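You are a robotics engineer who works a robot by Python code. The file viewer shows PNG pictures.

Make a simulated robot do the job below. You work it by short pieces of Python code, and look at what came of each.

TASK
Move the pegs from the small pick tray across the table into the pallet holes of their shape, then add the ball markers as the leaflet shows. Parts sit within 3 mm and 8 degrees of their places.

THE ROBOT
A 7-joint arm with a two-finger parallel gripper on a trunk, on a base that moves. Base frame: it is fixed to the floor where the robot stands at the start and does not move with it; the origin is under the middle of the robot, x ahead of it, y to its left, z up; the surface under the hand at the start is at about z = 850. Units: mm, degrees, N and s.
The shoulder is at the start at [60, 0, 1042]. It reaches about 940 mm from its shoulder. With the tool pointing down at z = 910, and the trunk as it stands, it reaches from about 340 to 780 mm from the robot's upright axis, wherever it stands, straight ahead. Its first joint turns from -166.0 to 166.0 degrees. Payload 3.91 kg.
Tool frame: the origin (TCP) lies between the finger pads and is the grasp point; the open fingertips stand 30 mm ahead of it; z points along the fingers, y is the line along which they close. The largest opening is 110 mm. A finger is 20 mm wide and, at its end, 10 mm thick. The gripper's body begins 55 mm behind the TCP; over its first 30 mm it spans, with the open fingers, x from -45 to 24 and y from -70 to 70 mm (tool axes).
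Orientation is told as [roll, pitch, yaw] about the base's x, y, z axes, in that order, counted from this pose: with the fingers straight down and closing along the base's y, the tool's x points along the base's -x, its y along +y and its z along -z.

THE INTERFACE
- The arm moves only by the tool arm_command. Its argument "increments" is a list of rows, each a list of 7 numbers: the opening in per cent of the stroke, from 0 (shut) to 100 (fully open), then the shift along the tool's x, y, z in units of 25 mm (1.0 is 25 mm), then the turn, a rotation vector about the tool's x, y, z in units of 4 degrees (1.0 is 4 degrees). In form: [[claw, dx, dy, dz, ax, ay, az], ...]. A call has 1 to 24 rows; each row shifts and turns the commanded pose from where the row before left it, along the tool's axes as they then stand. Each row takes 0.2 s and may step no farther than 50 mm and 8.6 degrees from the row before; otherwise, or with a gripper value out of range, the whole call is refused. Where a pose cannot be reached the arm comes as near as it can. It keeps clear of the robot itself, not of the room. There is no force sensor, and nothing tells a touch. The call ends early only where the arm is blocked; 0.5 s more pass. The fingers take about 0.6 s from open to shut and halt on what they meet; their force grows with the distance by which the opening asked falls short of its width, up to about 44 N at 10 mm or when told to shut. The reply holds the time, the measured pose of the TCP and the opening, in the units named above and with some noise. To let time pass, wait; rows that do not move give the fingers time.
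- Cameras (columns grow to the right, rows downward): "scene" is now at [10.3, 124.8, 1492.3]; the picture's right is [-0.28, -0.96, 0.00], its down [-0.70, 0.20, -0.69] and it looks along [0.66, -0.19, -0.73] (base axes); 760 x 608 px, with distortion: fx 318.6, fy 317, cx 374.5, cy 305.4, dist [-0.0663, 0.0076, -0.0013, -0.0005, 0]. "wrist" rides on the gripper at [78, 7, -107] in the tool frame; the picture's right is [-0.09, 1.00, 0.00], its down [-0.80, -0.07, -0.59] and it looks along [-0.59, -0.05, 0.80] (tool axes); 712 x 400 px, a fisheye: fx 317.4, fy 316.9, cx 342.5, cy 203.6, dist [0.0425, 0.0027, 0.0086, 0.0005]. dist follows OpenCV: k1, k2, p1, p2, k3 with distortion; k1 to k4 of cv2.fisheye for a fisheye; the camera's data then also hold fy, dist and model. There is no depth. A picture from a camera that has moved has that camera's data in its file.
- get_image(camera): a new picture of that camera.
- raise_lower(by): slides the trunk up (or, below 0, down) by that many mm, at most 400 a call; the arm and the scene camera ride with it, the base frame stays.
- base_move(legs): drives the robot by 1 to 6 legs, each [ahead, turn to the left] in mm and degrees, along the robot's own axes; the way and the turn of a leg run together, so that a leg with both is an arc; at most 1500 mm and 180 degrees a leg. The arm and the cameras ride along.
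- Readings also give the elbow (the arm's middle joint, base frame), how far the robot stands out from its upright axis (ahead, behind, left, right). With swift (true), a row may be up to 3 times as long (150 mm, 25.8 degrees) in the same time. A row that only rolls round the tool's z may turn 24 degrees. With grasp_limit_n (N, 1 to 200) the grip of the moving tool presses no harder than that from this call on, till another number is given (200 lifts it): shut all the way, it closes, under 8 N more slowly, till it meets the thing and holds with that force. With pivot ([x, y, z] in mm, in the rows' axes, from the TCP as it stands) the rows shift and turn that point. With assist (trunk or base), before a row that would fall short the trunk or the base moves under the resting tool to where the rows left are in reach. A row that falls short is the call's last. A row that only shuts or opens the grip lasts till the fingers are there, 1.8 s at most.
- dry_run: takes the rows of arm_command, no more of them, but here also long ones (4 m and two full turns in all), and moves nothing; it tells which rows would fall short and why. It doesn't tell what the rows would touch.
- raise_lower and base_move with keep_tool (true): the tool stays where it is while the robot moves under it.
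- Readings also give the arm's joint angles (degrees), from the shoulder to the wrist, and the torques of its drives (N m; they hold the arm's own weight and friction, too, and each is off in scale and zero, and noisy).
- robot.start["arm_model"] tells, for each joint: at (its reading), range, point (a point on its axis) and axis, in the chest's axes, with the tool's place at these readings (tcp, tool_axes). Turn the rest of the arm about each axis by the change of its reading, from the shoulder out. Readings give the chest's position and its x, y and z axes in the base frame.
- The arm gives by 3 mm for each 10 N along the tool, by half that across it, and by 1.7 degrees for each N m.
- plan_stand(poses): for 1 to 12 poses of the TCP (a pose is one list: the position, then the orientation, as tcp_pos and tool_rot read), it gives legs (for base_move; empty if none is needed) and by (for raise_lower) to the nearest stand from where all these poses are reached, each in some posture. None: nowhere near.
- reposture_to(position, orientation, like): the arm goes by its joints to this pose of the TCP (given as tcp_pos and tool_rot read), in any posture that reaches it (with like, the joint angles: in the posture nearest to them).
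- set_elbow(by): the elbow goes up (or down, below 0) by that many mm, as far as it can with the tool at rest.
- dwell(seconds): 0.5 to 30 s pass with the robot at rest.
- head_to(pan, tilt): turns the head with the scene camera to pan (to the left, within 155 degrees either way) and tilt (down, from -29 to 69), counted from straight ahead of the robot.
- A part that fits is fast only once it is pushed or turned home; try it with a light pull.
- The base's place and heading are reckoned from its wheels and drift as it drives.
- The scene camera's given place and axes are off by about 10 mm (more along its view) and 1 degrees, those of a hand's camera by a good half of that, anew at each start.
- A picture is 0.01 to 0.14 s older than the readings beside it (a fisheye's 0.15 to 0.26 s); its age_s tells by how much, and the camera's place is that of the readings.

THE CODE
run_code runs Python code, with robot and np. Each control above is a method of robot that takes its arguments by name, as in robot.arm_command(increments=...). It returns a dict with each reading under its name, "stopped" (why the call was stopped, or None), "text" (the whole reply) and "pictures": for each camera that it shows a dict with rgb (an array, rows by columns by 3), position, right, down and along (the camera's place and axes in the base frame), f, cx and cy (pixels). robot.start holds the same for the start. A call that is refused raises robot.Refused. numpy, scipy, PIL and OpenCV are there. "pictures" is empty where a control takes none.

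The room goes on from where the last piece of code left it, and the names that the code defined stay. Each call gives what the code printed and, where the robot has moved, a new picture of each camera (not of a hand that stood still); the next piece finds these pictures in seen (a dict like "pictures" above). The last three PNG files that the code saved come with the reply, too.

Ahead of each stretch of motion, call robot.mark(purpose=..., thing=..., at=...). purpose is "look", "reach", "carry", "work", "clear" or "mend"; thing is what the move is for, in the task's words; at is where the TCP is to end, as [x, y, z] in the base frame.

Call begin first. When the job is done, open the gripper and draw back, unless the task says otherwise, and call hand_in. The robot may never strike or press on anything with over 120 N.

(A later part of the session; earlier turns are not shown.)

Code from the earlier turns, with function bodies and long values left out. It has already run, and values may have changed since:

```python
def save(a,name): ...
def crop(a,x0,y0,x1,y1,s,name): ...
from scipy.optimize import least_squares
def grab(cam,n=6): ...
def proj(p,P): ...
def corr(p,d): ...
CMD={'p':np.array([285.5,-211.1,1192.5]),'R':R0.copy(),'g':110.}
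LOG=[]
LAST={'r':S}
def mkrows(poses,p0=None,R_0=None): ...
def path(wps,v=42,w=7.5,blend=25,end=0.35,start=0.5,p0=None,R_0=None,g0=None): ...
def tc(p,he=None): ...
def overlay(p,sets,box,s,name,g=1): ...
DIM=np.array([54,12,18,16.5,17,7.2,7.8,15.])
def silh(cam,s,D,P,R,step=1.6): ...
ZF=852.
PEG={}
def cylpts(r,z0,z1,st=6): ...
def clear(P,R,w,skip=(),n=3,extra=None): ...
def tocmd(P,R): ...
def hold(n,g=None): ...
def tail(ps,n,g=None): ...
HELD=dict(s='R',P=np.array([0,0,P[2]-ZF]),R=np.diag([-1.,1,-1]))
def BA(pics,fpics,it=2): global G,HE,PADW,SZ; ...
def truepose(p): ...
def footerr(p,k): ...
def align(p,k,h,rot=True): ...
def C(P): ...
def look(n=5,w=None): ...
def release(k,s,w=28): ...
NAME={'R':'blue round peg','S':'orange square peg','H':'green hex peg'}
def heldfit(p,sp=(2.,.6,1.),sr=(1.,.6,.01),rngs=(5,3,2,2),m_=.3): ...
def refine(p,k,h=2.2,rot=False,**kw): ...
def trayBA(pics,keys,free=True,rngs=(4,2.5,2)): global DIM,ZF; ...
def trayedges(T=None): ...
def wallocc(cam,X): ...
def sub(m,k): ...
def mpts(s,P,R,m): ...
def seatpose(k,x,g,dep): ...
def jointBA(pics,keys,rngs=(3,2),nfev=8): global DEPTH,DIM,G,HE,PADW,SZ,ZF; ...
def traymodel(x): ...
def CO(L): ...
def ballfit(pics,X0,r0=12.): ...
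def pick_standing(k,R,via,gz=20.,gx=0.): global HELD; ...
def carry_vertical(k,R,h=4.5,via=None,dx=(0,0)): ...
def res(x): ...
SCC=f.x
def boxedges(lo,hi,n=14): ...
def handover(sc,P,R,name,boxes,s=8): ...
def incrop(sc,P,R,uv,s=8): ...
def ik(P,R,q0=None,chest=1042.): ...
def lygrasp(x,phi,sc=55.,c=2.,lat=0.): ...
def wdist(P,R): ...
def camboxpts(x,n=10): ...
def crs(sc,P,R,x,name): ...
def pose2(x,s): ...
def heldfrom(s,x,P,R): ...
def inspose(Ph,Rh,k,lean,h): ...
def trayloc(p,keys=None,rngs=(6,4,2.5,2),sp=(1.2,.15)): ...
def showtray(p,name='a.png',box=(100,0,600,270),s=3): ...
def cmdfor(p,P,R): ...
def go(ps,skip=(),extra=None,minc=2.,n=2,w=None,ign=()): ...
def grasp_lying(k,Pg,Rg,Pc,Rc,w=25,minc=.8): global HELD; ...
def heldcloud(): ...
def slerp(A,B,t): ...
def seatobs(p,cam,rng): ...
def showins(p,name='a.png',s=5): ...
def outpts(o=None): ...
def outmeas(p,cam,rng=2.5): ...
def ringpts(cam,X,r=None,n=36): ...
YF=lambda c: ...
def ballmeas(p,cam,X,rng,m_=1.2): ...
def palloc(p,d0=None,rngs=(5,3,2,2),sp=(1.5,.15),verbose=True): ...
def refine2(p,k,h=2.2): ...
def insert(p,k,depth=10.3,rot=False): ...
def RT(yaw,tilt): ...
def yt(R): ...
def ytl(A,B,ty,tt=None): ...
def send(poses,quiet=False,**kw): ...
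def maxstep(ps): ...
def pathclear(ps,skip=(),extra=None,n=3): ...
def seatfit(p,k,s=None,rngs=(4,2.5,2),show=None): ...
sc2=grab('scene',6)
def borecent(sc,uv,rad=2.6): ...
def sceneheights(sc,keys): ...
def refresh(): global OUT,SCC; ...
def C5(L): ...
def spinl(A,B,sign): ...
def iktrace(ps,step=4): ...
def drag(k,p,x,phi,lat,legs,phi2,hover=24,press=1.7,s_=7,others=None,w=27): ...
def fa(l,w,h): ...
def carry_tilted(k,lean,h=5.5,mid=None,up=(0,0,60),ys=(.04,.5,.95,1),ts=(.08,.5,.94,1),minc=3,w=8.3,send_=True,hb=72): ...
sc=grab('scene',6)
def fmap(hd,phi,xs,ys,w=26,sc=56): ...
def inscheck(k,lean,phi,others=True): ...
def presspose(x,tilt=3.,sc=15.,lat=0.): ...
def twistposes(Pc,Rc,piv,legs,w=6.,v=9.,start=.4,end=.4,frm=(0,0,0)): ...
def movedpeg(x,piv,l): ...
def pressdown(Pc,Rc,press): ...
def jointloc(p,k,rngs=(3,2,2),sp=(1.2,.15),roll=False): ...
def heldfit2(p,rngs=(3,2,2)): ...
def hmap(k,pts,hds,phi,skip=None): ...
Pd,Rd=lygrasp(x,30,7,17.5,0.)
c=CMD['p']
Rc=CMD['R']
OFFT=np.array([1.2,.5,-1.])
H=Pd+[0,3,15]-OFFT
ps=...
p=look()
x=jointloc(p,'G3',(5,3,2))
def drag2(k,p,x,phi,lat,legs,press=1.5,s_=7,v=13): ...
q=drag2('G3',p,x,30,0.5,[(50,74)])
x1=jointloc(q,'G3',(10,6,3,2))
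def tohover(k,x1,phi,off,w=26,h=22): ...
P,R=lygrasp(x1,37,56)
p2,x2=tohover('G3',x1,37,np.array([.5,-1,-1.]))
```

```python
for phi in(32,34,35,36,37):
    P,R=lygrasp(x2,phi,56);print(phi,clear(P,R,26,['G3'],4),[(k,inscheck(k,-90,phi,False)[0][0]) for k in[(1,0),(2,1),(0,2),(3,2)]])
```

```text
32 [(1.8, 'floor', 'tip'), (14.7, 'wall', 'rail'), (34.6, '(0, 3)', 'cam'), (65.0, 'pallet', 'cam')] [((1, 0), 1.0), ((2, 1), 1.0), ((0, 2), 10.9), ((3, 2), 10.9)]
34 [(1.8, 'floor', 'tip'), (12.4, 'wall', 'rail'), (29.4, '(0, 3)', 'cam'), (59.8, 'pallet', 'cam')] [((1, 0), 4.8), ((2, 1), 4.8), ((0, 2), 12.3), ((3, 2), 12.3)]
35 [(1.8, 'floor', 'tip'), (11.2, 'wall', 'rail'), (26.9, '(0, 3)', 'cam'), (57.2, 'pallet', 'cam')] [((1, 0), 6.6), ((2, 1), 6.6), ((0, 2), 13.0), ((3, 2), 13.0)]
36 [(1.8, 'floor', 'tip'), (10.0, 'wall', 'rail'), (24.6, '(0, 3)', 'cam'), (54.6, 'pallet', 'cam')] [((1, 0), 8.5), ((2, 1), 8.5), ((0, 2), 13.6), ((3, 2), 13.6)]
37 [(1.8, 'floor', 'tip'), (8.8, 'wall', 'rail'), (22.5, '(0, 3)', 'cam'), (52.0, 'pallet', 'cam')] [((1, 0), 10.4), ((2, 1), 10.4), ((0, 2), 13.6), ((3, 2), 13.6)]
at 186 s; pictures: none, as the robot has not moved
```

```python
def showheld(p):
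    u=proj(tc(p),HELD['P'])[0];overlay(p,[(silh(tc(p),'H',DIM,HELD['P'],HELD['R'])[4],(255,255,255))],(u[0]-100,u[1]-90,u[0]+100,u[1]+50),6,'a.png',.7)
Pg,Rg=lygrasp(x2,37,56)
p=grasp_lying('G3',Pg,Rg,*cmdfor(p2,Pg,Rg),w=26);showheld(p)
ps=carry_tilted((2,1),-90,up=(0,4,62),mid=[600,70,1015],ys=(.04,.5,.95,1),ts=(.1,.55,.95,1),send_=False);iktrace(ps,2)
```

```text
4 [(1.8, 'floor', 'tip'), (8.8, 'wall', 'rail'), (22.5, '(0, 3)', 'cam'), (52.0, 'pallet', 'cam')]
t 187.5 cmd [710.96  28.69 891.57] [ 15.47 -36.9 ] meas [713.2, 29.2, 891.6] [0.1, -37.1, 15.7] w 16.7 q [8.7, 42.2, 11.2, 98.8, 40.6, 5.3, -57.8] chest [0.3, 1.2, 1042.1]
off [ 0.28 -1.11  0.72] [-0.09 -0.28  0.23]
held [-39.1   0.   58.3]
(np.float64(31.387874483907908), np.float64(8.268757714465686))
21 [(6.5, 'pallet', 'held', 20), (13.4, 'floor', 'held', 0), (14.3, 'wall', 'held', 8), (17.2, '(3, 1)', 'tip', 20), (21.8, '(1, 1)', 'tip', 20), (23.9, '(2, 2)', 'fing', 20)]
[  1.  40.   1.  97.  40.  12. -52.] 0.0
[ -8.  37.  -9.  91.  18.  29. -20.] 0.0
[-8. 35. -6. 88.  8. 42.  4.] 0.0
[-7. 35. -3. 85.  5. 56. 19.] 0.0
[-6. 34. -2. 82.  7. 69. 32.] 0.0
[-3. 32. -0. 86. 15. 73. 40.] 0.0
[ 0. 27.  0. 97. 27. 71. 44.] 0.0
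[  4.  23.   0. 109.  39.  69.  45.] 0.0
[  7.  19.   0. 121.  52.  67.  43.] 0.0
[  9.  23.   0. 129.  63.  62.  32.] 0.0
[  9.  26.   0. 129.  65.  61.  28.] 0.0
[  9.  26.   0. 129.  65.  61.  28.] 0.0
at 188 s; pictures: scene, wrist, a.png
```

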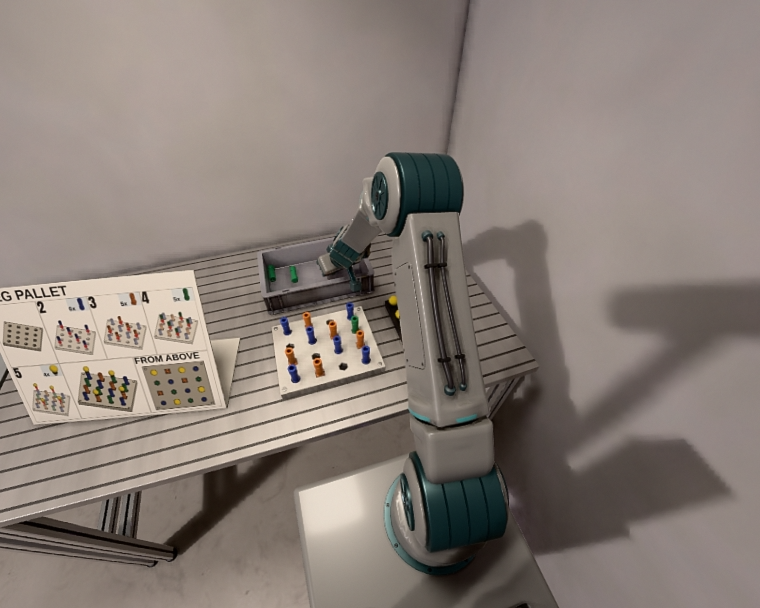

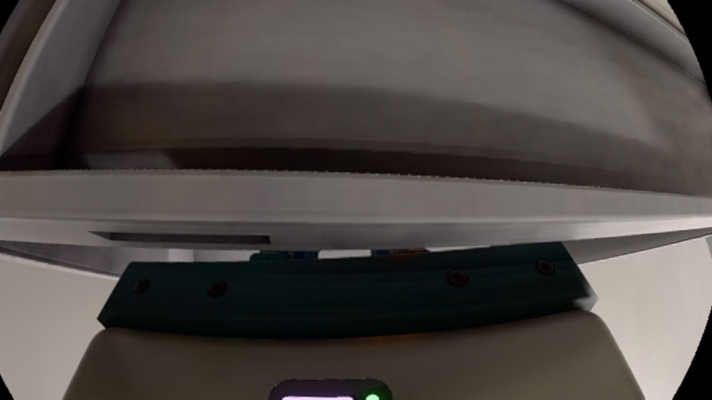

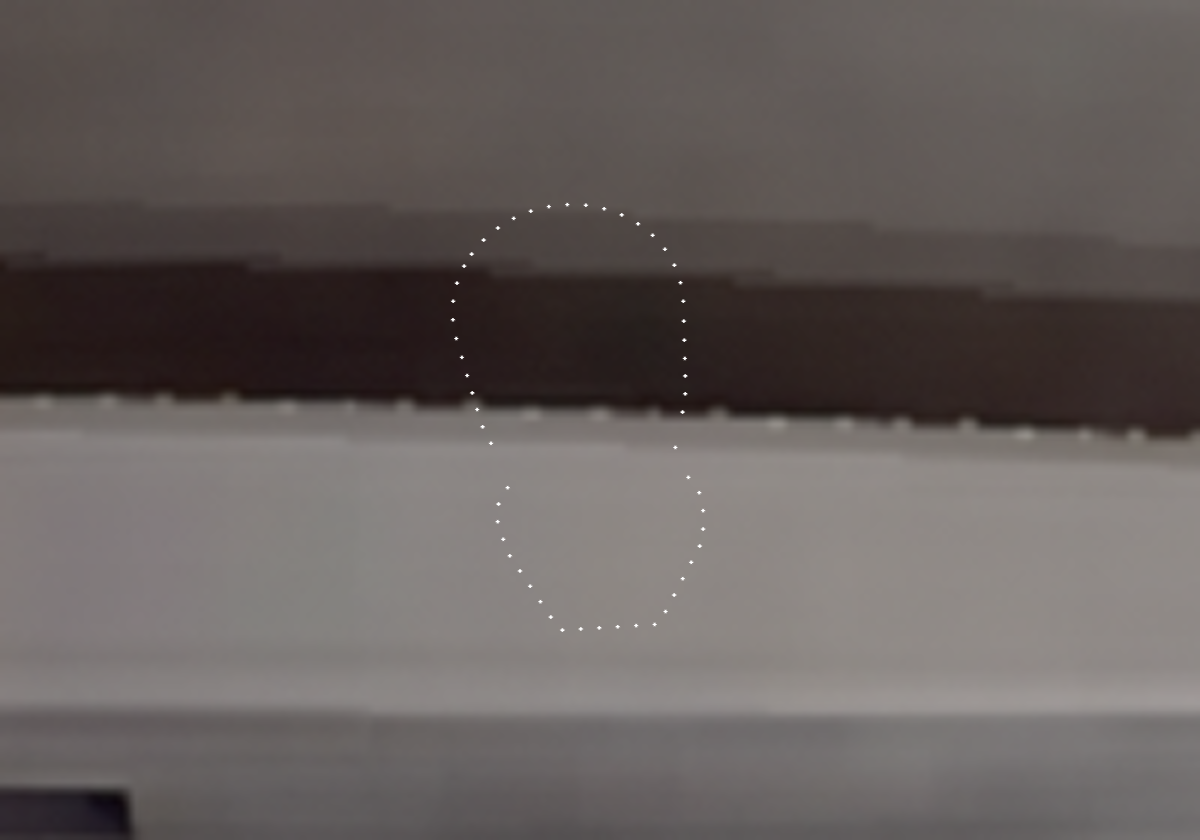

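```python
p=carry_tilted((2,1),-90,h=6.5,up=(0,4,66),mid=[600,70,1022],ys=(.04,.5,.95,1),ts=(.1,.55,.95,1))
```

```text
(np.float64(30.49664409715074), np.float64(7.915914781496646))
22 [(7.5, 'pallet', 'held', 21), (13.0, 'floor', 'held', 0), (17.4, '(3, 1)', 'tip', 21), (18.0, 'wall', 'rail', 0), (21.9, '(1, 1)', 'tip', 21)]
t 192.4 cmd [435.93 105.68 943.21] [-89.22  53.1 ] meas [436.2, 106.0, 942.1] [0.3, 52.8, -88.9] w 16.7 q [-20.1, 30.3, -33.7, 128.8, 72.6, 74.9, 22.6] chest [0.2, 1.2, 1042.0]
off [ 1.33 -1.94 -1.15] [-0.3  -0.13  0.31]
palloc [ 0.34  0.31 -1.09  0.08  0.05 -0.05] n 16 32 balls 0 [((0, 0), 52, [-0.1, -0.1]), ((1, 1), 29, [-0.1, 0.1]), ((3, 0), 48, [0.1, -0.1]), ((0, 1), 47, [0.3, -0.0]), ((3, 1), 35, [-0.1, -0.2]), ((2, 0), 53, [-0.1, -0.1])] sd [0.25 0.27 0.33] true-cmd [ 1.67 -1.63 -2.24]
held dx [ 0.   -0.31  0.03 -0.43  0.   -0.    0.   -0.08] foot [-38.67  -0.    58.82] n 14 13 of 59 res 0.11
foot - hole [-0.65 -2.01  5.2 ] tilt [ 0.21 -0.08] yaw 0.25
elbow [271.1, 56.7, 1352.1]
at 192 s; pictures: scene, wrist, a.png
```

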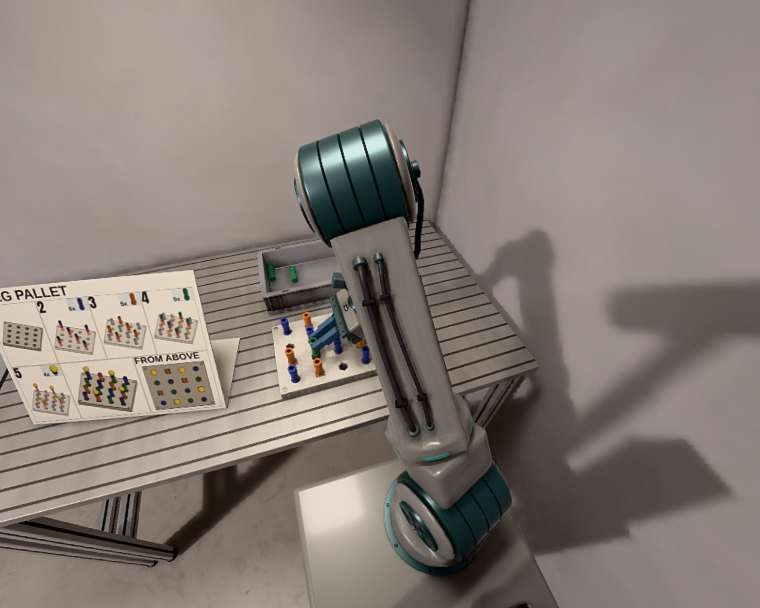

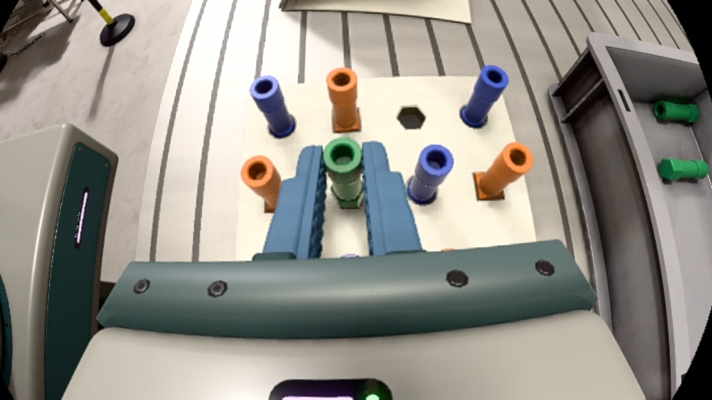

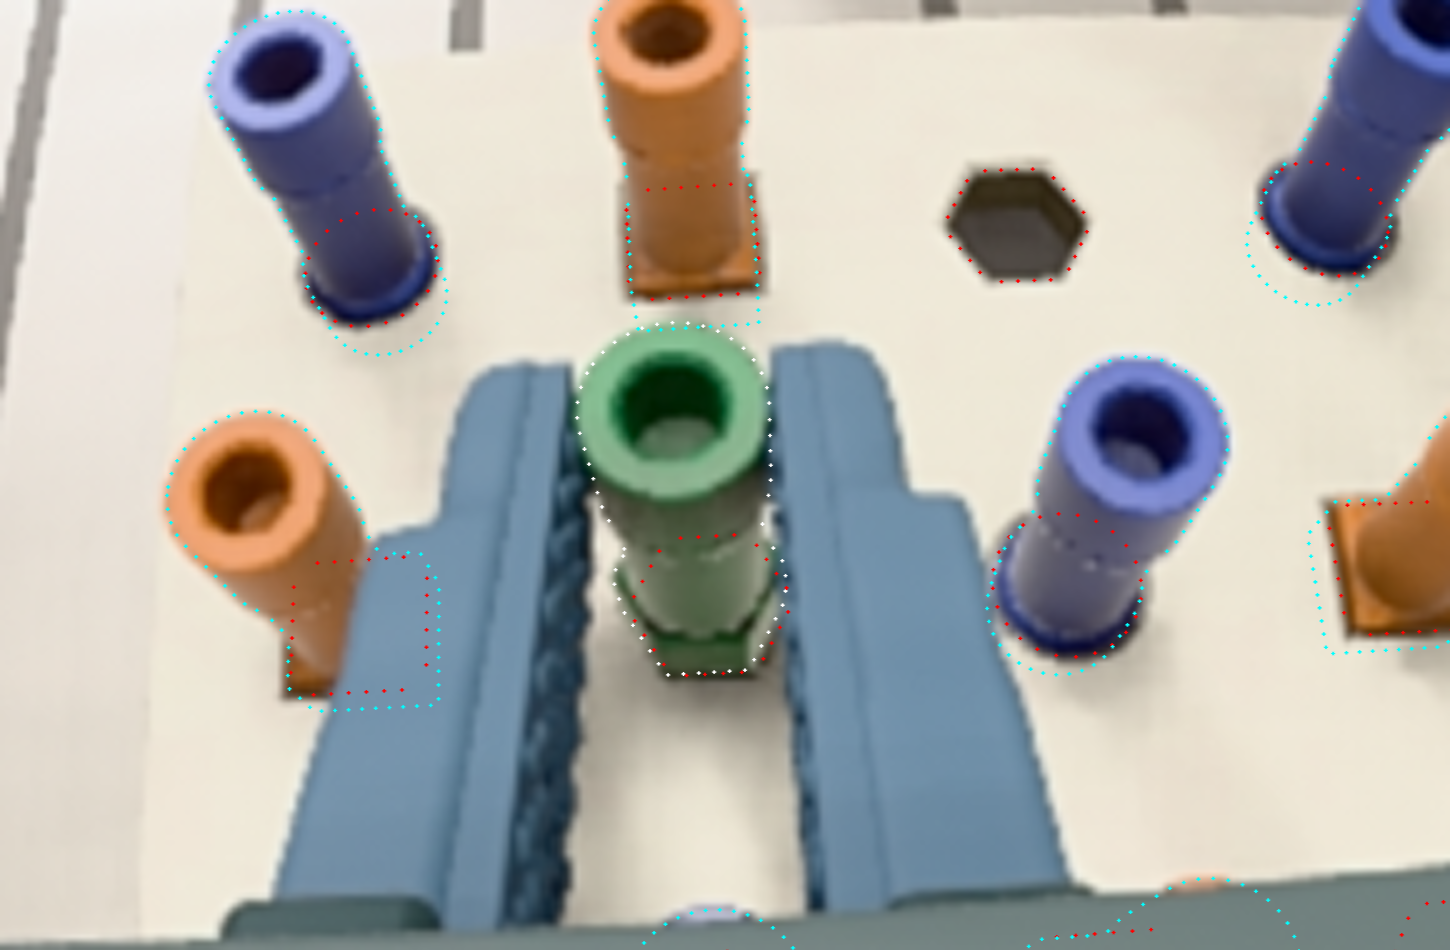

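```python
def hexzoom(p,s=14):
    cam=tc(p);u=proj(cam,HELD['P'])[0];box=(u[0]-28,u[1]-24,u[0]+28,u[1]+22);r=DIM[4]/2/np.cos(np.pi/6);t=np.arange(7)*np.pi/3;V=np.c_[r*np.cos(t),r*np.sin(t)]
    E=[np.c_[np.linspace(V[i],V[i+1],5),np.full(5,z)] for i in range(3) for z in(0,13.5)]+[np.c_[np.tile(V[i],(3,1)),np.linspace(0,13.5,3)] for i in range(4)]
    uv=proj(cam,np.vstack(E)@HELD['R'].T+HELD['P'])
    save(np.hstack([overlay(p,[],box,s,None,.9),overlay(p,[(uv,(255,255,0))],box,s,None,.9)]),'b.png')
hexzoom(p)
```

```text
at 192 s; pictures: b.png
```

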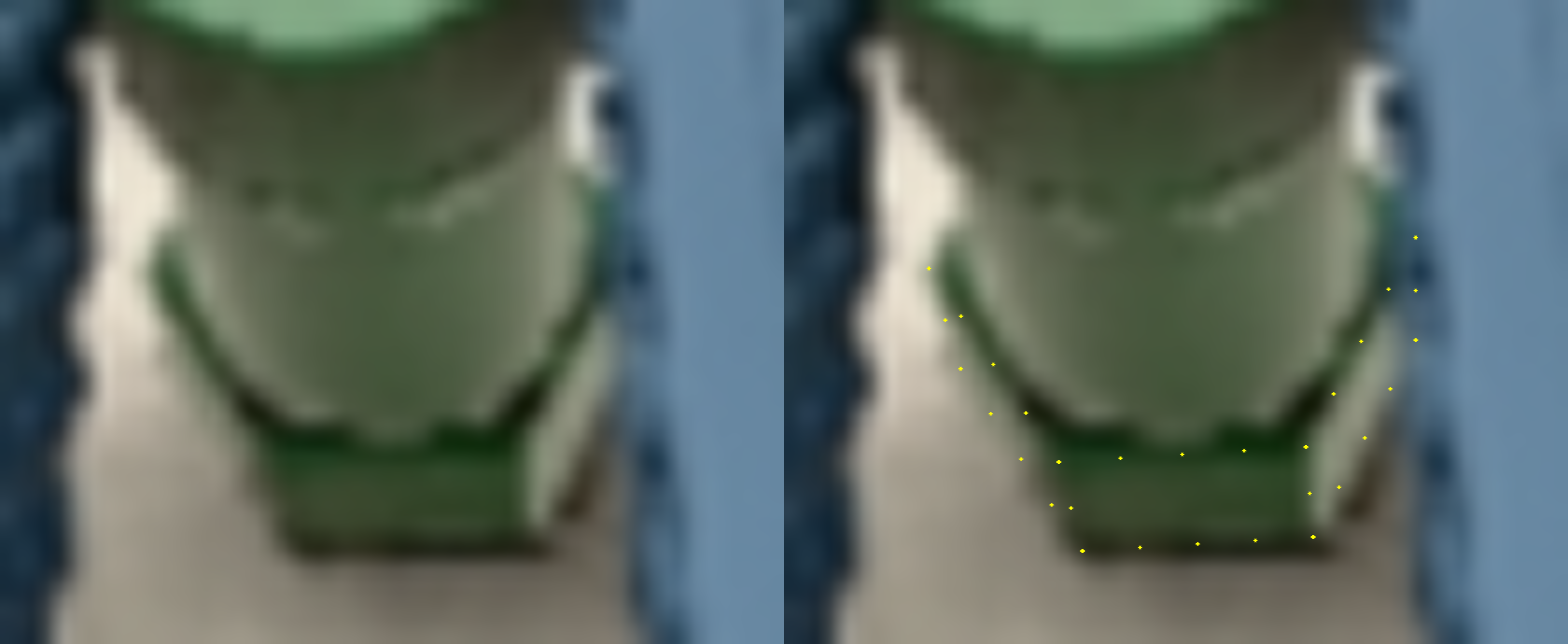

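```python
p,e=refine2(p,(2,1));assert np.linalg.norm(e[:2])<1.4 and e[2]>.8
q,e=insert(p,(2,1),10.3)
```

```text
foot - hole [-0.65 -2.01  5.2 ] tilt [ 0.21 -0.08] yaw 0.25
t 193.1 cmd [436.56 107.93 940.29] [-89.47  52.89] meas [437.3, 107.6, 939.0] [0.1, 52.9, -89.2] w 16.7 q [-20.2, 30.6, -33.4, 129.1, 73.5, 74.4, 22.3] chest [0.3, 1.2, 1042.0]
off [-0.19 -0.44 -2.36] [ 0.   -0.08  0.11]
palloc [ 1.84 -0.66 -0.35 -0.   -0.01 -0.05] n 25 31 balls 0 [((0, 0), 52, [-0.1, -0.2]), ((1, 1), 31, [-0.1, 0.2]), ((3, 0), 45, [0.4, -0.0]), ((0, 1), 47, [0.2, -0.1]), ((3, 1), 37, [0.3, 0.1]), ((2, 0), 54, [0.1, -0.0])] sd [0.23 0.25 0.33] true-cmd [ 1.65 -1.1  -2.71]
held dx [ 0.   -0.34  0.03 -0.58  0.   -0.    0.   -0.08] foot [-38.58  -0.    58.94] n 14 13 of 59 res 0.15
foot - hole [0.06 0.93 1.82] tilt [ 0.37 -0.  ] yaw -0.19
foot - hole [0.06 0.93 1.82] tilt [ 0.37 -0.  ] yaw -0.19
foot - hole [0.06 0.93 1.82] tilt [ 0.37 -0.  ] yaw -0.19
t 194.4 cmd [436.5  107.   928.18] [-89.47  52.89] meas [436.9, 107.7, 925.5] [0.1, 52.9, -89.2] w 16.7 q [-19.5, 32.5, -32.6, 129.1, 74.7, 74.2, 20.4] chest [0.3, 1.2, 1042.0]
off [ 0.28 -0.66 -2.18] [-0.03 -0.22 -0.03]
palloc [ 1.61 -0.47 -0.21  0.06  0.04  0.04] n 17 32 balls 0 [((0, 0), 54, [-0.0, -0.2]), ((1, 1), 32, [-0.0, -0.1]), ((3, 0), 49, [0.3, -0.3]), ((0, 1), 50, [0.2, -0.2]), ((3, 1), 41, [0.2, -0.2]), ((2, 0), 57, [-0.0, -0.1])] sd [0.22 0.25 0.3 ] true-cmd [ 1.89 -1.13 -2.39]
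foot - hole [ 0.38  0.01 -9.97] tilt [ 0.4 -0.1] yaw -0.25
[-0.33, -15.76, -2.2, -4.29, 0.25, 0.85, -0.02]
at 194 s; pictures: scene, wrist, a.png
```

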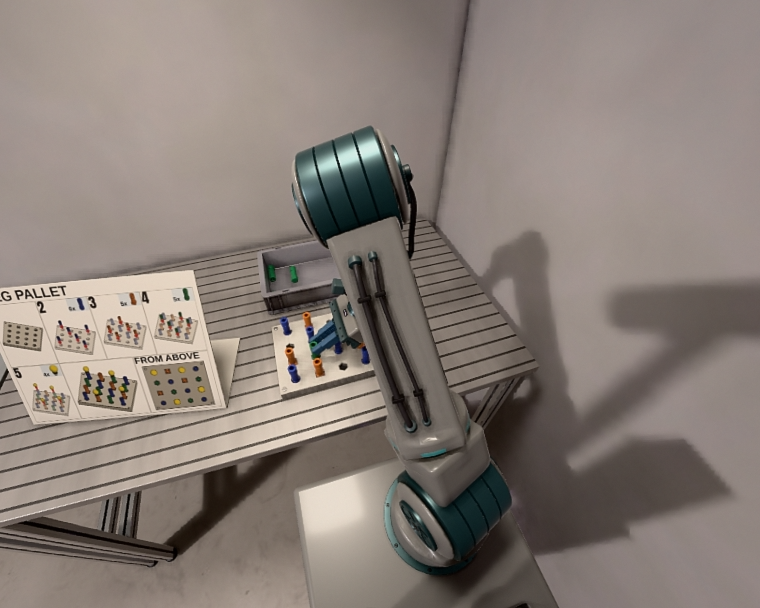

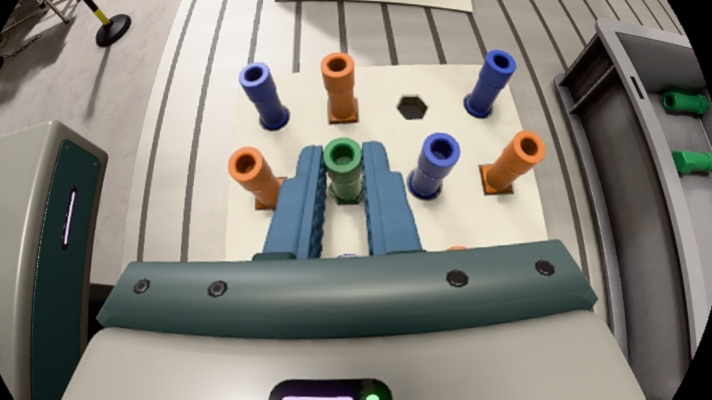

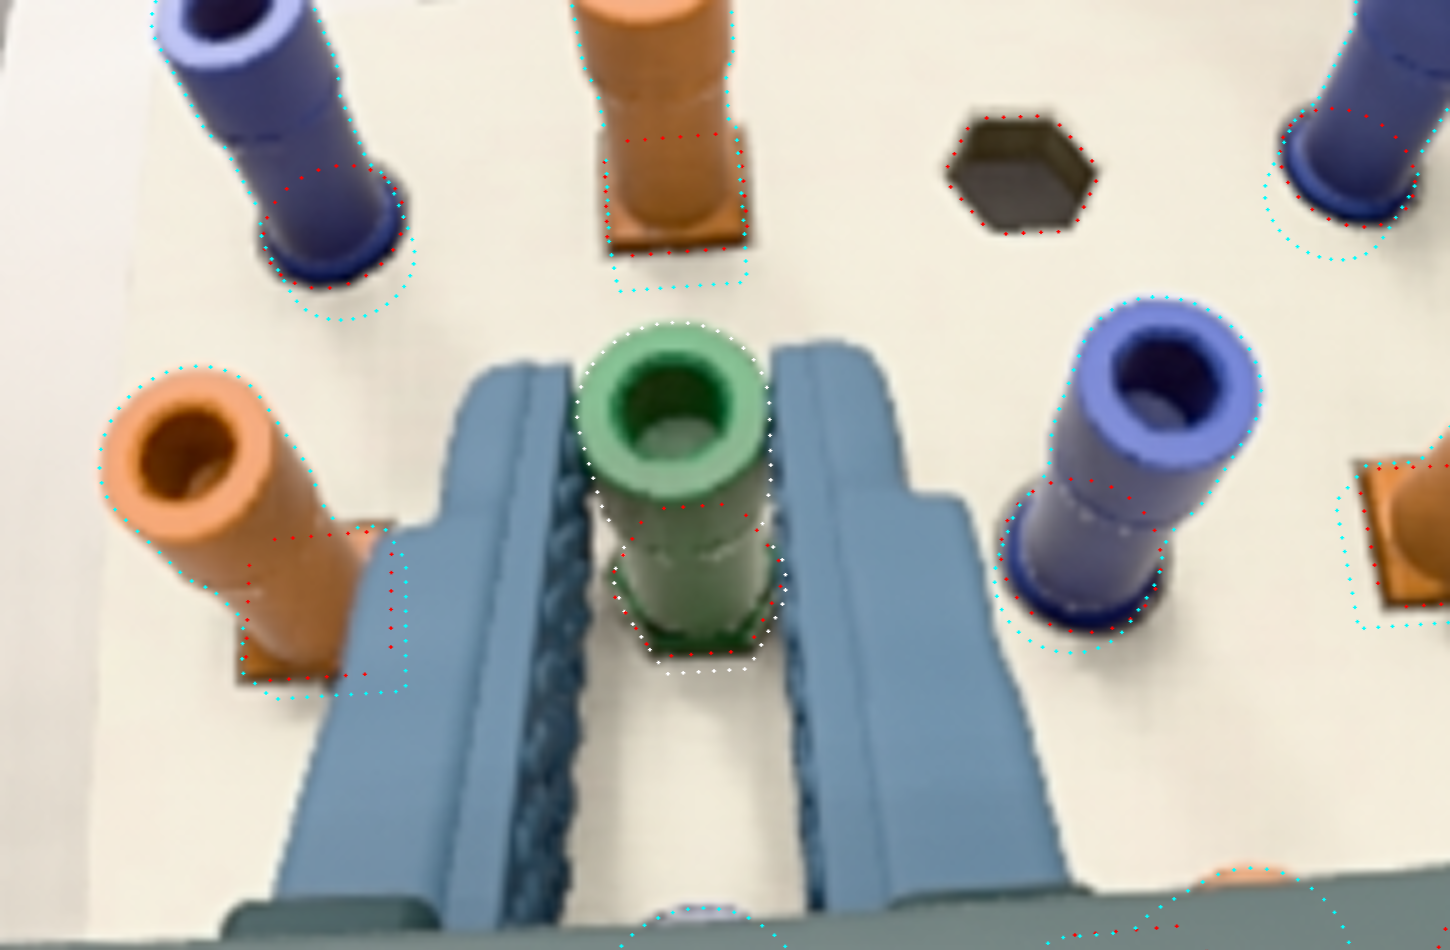

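```python
x=PEG['G2'][1];c=CMD['p'];Rc=CMD['R']
def shaftgrasp(x,yaw,s=29,c_=2.):
    R=RT(yaw,0);return np.array([x[0]+s*np.cos(x[2]),x[1]+s*np.sin(x[2]),ZF+c_+30]),R
for yaw in(-179.9,-172,-165,-158):
    Pg,Rg=shaftgrasp(x,yaw);H=Pg+[0,0,22]-[1,0,-1]
    ps=path([(c+[0,0,44],Rc,28,28),(np.array([600,130,1020.]),ytl(Rc,Rg,.5),30),(H+[-18,0,62],ytl(Rc,Rg,.94),32),(H+[-2,0,22],Rg,32,28),(H,Rg,32,20)],blend=25,end=.3,w=8.2,g0=28)
    r=robot.dry_run(increments=mkrows(ps+[(Pg,Rg,32)]));print(yaw,len(ps),r['text'][:300],clear(Pg,Rg,32,[],3))
```

```text
-179.9 18 every row is in reach [(2.0, 'floor', 'tip'), (7.1, 'G2', 'tip'), (22.5, 'wall', 'rail')]
-172 17 every row is in reach [(2.0, 'floor', 'tip'), (5.5, 'G2', 'tip'), (22.5, 'wall', 'rail')]
-165 17 every row is in reach [(2.0, 'floor', 'tip'), (3.2, 'G2', 'tip'), (22.5, 'wall', 'rail')]
-158 16 every row is in reach [(1.0, 'G2', 'tip'), (2.0, 'floor', 'tip'), (22.5, 'wall', 'rail')]
at 194 s; pictures: scene, wrist
```

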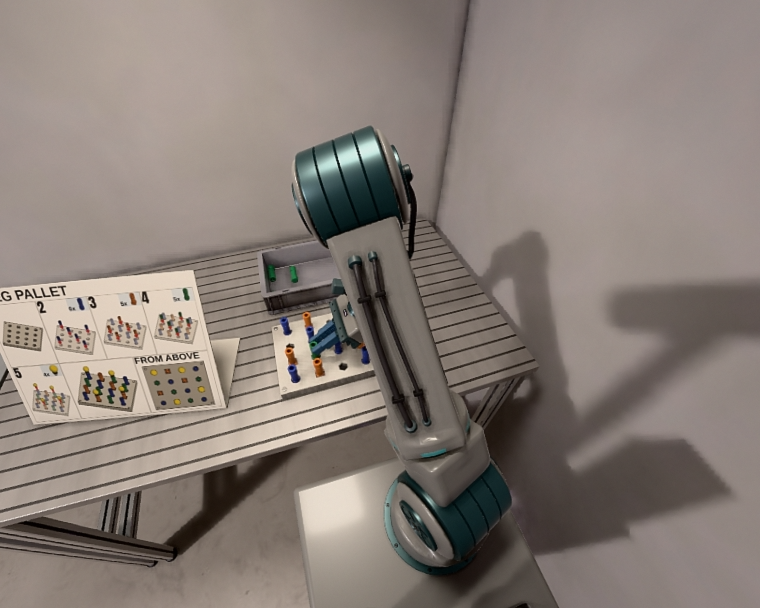

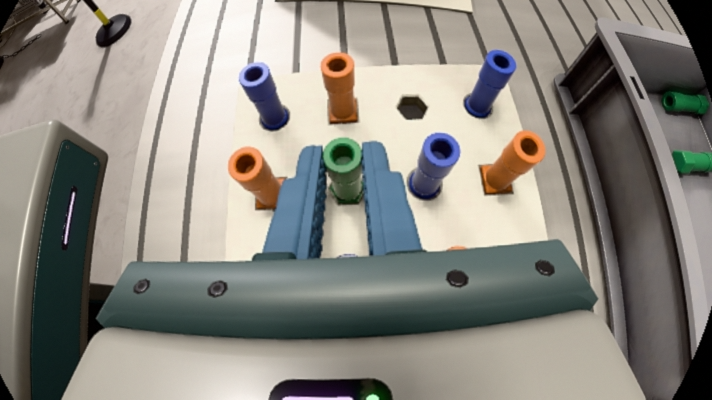

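```python
cam=corr(sc,SCC);f=least_squares(lambda y:(proj(cam,np.r_[y,850.])[0]-[426,220]),[900,-200]);print('table corner',f.x);assert f.x[0]>890
Pg,Rg=shaftgrasp(x,-170);H=Pg+[0,0,22]-[1,0,-1]
ps=path([(c+[0,0,44],Rc,28,28),(np.array([600,130,1020.]),ytl(Rc,Rg,.5),30),(H+[-18,0,62],ytl(Rc,Rg,.94),32),(H+[-2,0,22],Rg,32,28),(H,Rg,32,20)],blend=25,end=.3,w=8.0,g0=28);assert maxstep(ps)[1]<8.55
release((2,1),'H',28)
robot.mark(purpose='reach',thing='green hex peg that points away from the robot',at=Pg.tolist())
go(ps,skip=[(2,1)]);p=look();trayloc(p);x=jointloc(p,'G2',(5,3,2));showtray(p);print(LAST['r']['elbow'])
```

```text
table corner [ 922.47 -359.56]
17 [(11.6, 'G2', 'tip', 16), (12.2, '(3, 1)', 'tip', 0), (15.6, '(1, 1)', 'tip', 0), (25.0, 'floor', 'tip', 16), (25.9, '(2, 2)', 'fing', 0)]
t 199.0 cmd [744.22 143.17 913.18] [-170.    0.] meas [745.2, 144.5, 911.8] [0.0, 0.1, -169.7] w 32.1 q [-29.0, 70.0, -52.6, 45.2, 49.2, 80.5, 163.9] chest [0.4, 1.3, 1042.2]
off [ 0.31  0.07 -0.65] [0.01 0.03 0.09]
trayloc [ 0.69 -0.07 -0.45 -0.01 -0.02  0.06] [('G1', 14), ('G2', 77), ('G5', 58)] sd [0.37 0.22 0.53] true-cmd [ 1.   0.  -1.1] [-0.    0.    0.15]
joint [ 0.18  0.36 -1.51  0.04  0.01 -0.01] bias 0.09 [716.73 144.41] -0.8819501148160312 [('G1', 14), ('G5', 58)] sd [0.47 0.33 0.6 ] true-cmd [ 0.49  0.44 -2.16]
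[397.2, 152.2, 1148.4]
at 199 s; pictures: scene, wrist, a.png
```

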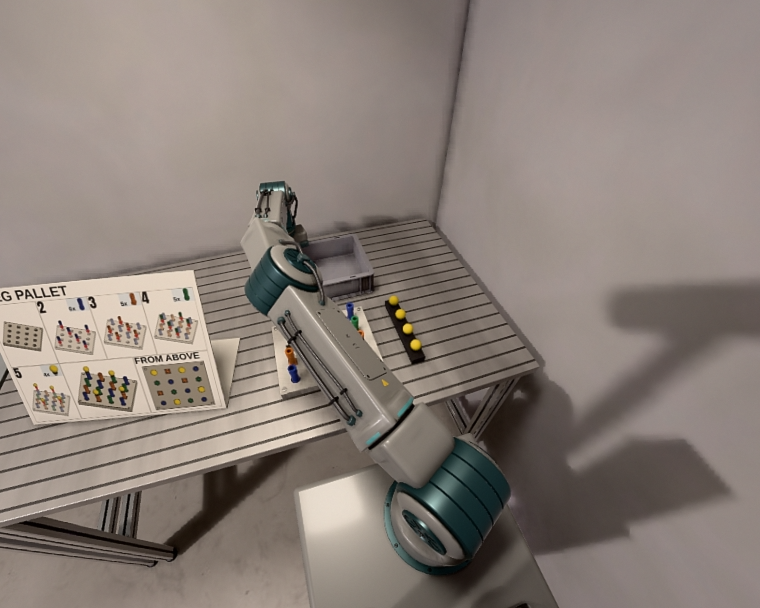

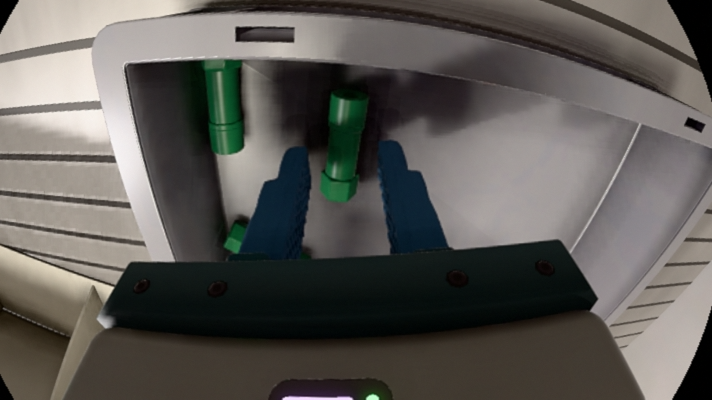

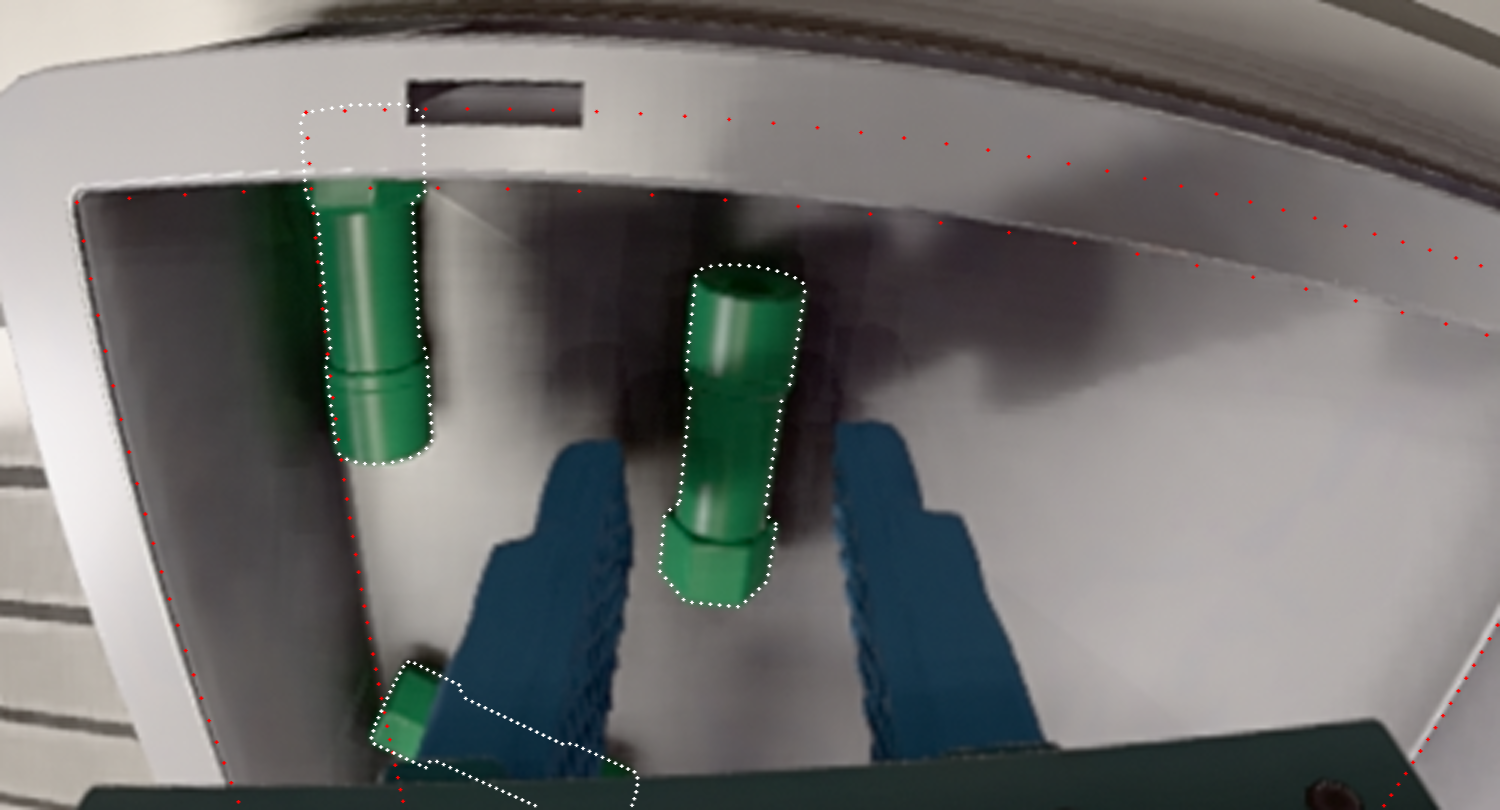

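```python
def relay(k,p,x,yaw,xn,yawn,w=32,via=None,s=27.5,wr=7.5):
    Pg,Rg=shaftgrasp(x,yaw,s,3.);Pc,Rc=cmdfor(p,Pg,Rg);c=CMD['p'];off=Pg-Pc
    print(clear(Pg,Rg,w,[],3))
    ps=path([(Pc+[0,0,(c[2]-Pc[2])*.6],Rc,w),(Pc,Rc,w)],v=9,blend=6);r=send(tail(tail(ps,1),1,0),grasp_limit_n=35);assert 12<r['gripper_width']<17
    Pn,Rn=shaftgrasp(xn,yawn,s,3.);del PEG[k]
    robot.mark(purpose='carry',thing='turn the green hex peg in the tray so that its top can be gripped with a lean',at=Pn.tolist())
    cloud=cylpts(10.1,0,DIM[0],8)[:,[2,1,0]]+[-s,0,24.3]
    wp=[(Pc+[0,0,10],ytl(Rc,Rn,.03),0,12)]+([] if via is None else [(np.r_[via[:2],Pc[2]+12],ytl(Rc,Rn,via[2]),0)])+[(Pn-off+[0,0,9],ytl(Rc,Rn,.99),0),(Pn-off+[0,0,.2],Rn,0,7)]
    ps=path(wp,v=30,w=wr,blend=8,end=.4)
    go(ps,extra=cloud,w=15.2,minc=2.,n=1,ign=('floor',));send(hold(1,26),quiet=True);PEG[k]=('H',xn.copy());return off
xn=np.array([712,-24,np.radians(90)]);print(clear(*lygrasp(xn,38,56),26,['G2'],3))
off=relay('G2',p,x,-170,xn,-90)
Pg,Rg=lygrasp(xn,38,56);robot.mark(purpose='reach',thing=NAME['H'],at=Pg.tolist())
c=CMD['p'];Rc=CMD['R'];ps=path([(c+[0,4,8],slerp(Rc,Rg,.12),27),(Pg+[0,0,14]-off,Rg,26)],v=16,w=7.5,blend=8)
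go(ps,skip=['G2']);p2=look();x2=None
p2['d']=np.zeros(6);showtray(p2)
```

```text
[(1.8, 'floor', 'tip'), (17.2, 'wall', 'cam'), (48.1, 'G5', 'cam')]
[(3.0, 'floor', 'tip'), (4.0, 'G2', 'tip'), (23.5, 'wall', 'rail')]
t 201.2 cmd [743.74 143.55 893.34] [-170.08    0.03] meas [744.8, 144.5, 891.5] [0.1, 0.0, -169.7] w 14.2 q [-29.6, 71.7, -53.8, 45.9, 51.2, 79.3, 163.2] chest [0.2, -0.9, 1040.8]
14 [(23.2, 'wall', 'held', 0), (34.3, 'G5', 'tip', 0), (53.2, 'G1', 'held', 0), (121.4, '(0, 3)', 'rail', 13), (121.9, 'pallet', 'rail', 13)]
t 204.4 cmd [711.51   3.06 893.54] [-90.  -0.] meas [712.3, 3.0, 890.7] [0.0, 0.1, -90.0] w 14.2 q [-20.8, 60.4, -42.1, 65.7, 39.2, 67.4, 69.3] chest [-0.3, 0.1, 1040.6]
7 [(10.6, 'floor', 'tip', 0), (17.7, 'wall', 'cam', 6), (63.7, 'G5', 'cam', 6), (67.0, 'G1', 'cam', 6), (122.8, '(0, 3)', 'rail', 0)]
t 206.8 cmd [711.51  42.39 905.96] [-90. -38.] meas [713.6, 42.7, 905.7] [0.1, -37.9, -90.2] w 26.3 q [-38.7, 73.1, -61.0, 58.6, 20.3, 71.7, 89.9] chest [-0.2, 0.1, 1040.5]
off [ 0.24 -1.79 -0.56] [ 0.04 -0.07 -0.09]
at 207 s; pictures: scene, wrist, a.png
```

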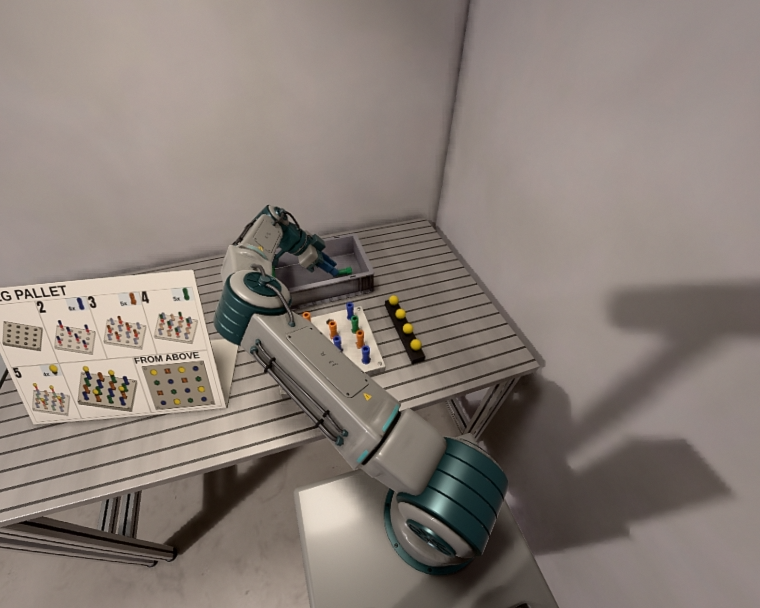

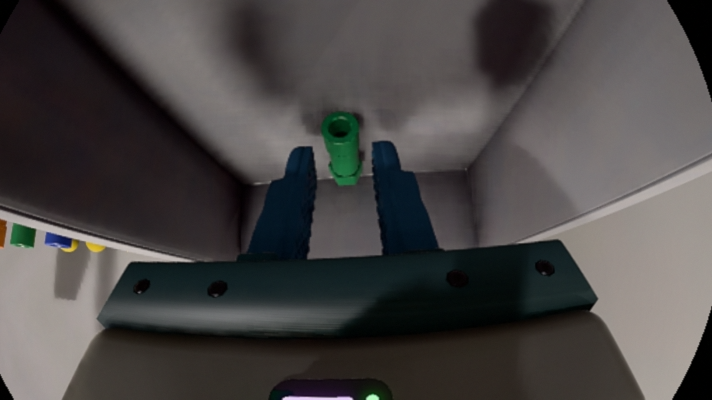

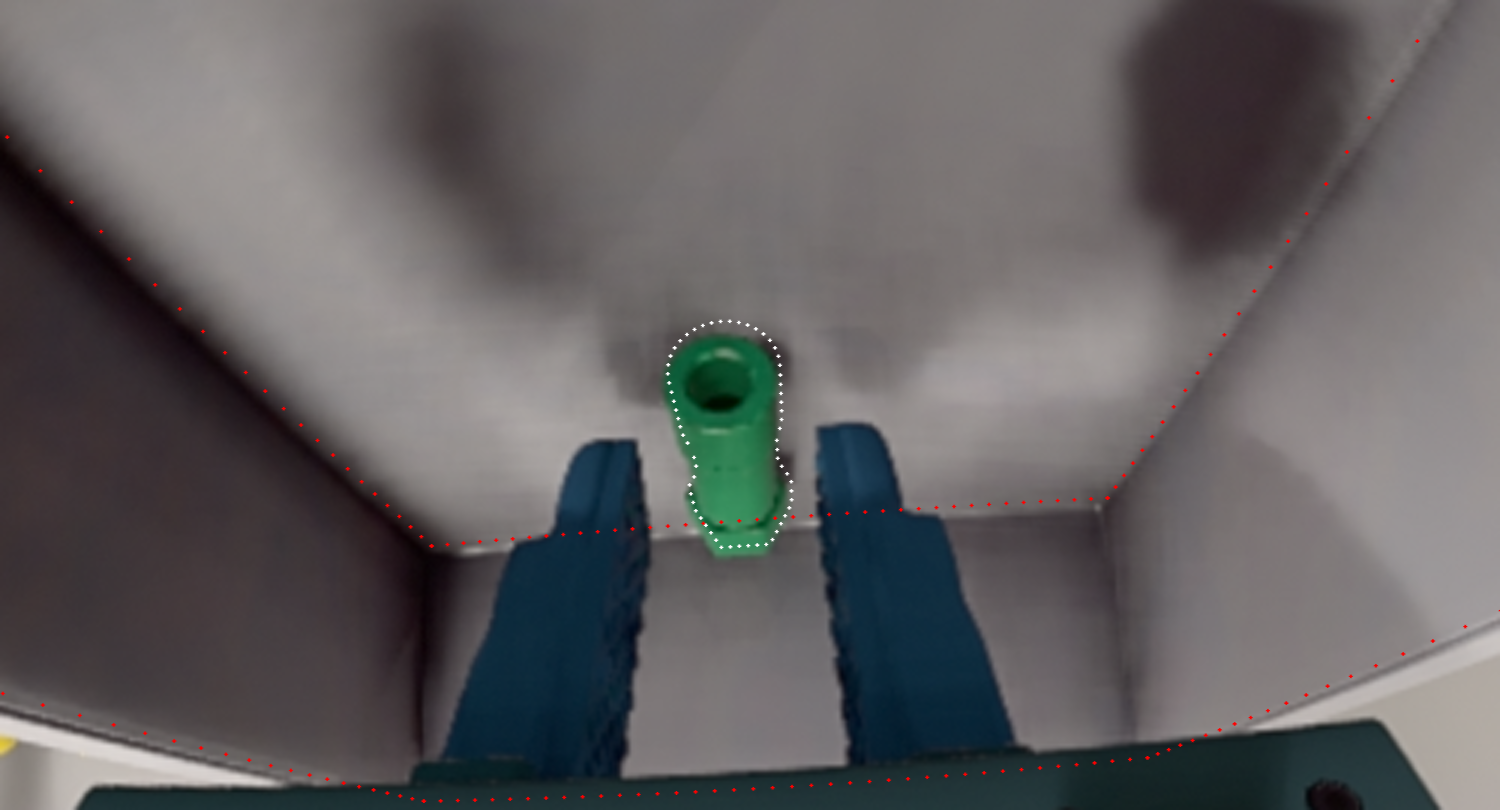

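```python
print(LAST['r']['elbow'],[l['r']['elbow'] for l in LOG[-6:]])
x2=jointloc(p2,'G2',(7,4,2,2));showtray(p2)
sc2=grab('scene',4);crop(sc2['rgb'],120,180,400,440,4,'b.png')
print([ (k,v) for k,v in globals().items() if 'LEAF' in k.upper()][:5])
```

```text
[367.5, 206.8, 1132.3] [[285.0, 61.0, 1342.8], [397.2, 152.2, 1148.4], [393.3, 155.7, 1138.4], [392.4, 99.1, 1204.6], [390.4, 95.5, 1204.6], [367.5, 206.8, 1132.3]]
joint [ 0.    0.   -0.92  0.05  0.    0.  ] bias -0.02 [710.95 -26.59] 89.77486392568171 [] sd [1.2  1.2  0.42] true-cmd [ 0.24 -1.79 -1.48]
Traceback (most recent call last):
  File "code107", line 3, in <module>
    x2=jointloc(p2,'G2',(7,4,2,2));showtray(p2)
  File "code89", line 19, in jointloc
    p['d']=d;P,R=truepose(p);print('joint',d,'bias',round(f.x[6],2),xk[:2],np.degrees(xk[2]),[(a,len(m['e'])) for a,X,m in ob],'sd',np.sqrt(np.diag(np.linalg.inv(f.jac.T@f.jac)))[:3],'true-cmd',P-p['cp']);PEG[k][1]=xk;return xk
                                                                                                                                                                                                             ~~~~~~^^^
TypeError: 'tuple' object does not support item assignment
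at 207 s; pictures: none, as the robot has not moved
```

```python
PEG['G2']=['H',xn.copy()]
x2=jointloc(p2,'G2',(7,4,2,2));showtray(p2)
sc2=grab('scene',4);crop(sc2['rgb'],120,180,400,440,4,'b.png')
cam=corr(sc,SCC)
for uv in[(192,271),(227,407),(240,339)]:
    for z in(850,900,950,1000,1050,1100,1130):
        f=least_squares(lambda y:(proj(cam,np.r_[y,z])[0]-uv),[500,300]);print(uv,z,f.x.round(0),end=' | ')
    print()
```

```text
joint [ 0.   -0.   -0.92  0.05  0.    0.  ] bias -0.02 [710.95 -26.59] 89.77486254313946 [] sd [1.2  1.2  0.42] true-cmd [ 0.24 -1.79 -1.48]
(192, 271) 850 [870. 445.] | (192, 271) 900 [802. 420.] | (192, 271) 950 [735. 395.] | (192, 271) 1000 [668. 370.] | (192, 271) 1050 [600. 344.] | (192, 271) 1100 [533. 319.] | (192, 271) 1130 [492. 304.] | 
(227, 407) 850 [375. 336.] | (227, 407) 900 [346. 319.] | (227, 407) 950 [317. 303.] | (227, 407) 1000 [288. 286.] | (227, 407) 1050 [259. 269.] | (227, 407) 1100 [231. 252.] | (227, 407) 1130 [213. 242.] | 
(240, 339) 850 [555. 304.] | (240, 339) 900 [512. 290.] | (240, 339) 950 [469. 275.] | (240, 339) 1000 [426. 261.] | (240, 339) 1050 [384. 247.] | (240, 339) 1100 [341. 233.] | (240, 339) 1130 [315. 224.] |
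at 207 s; pictures: a.png, b.png
```

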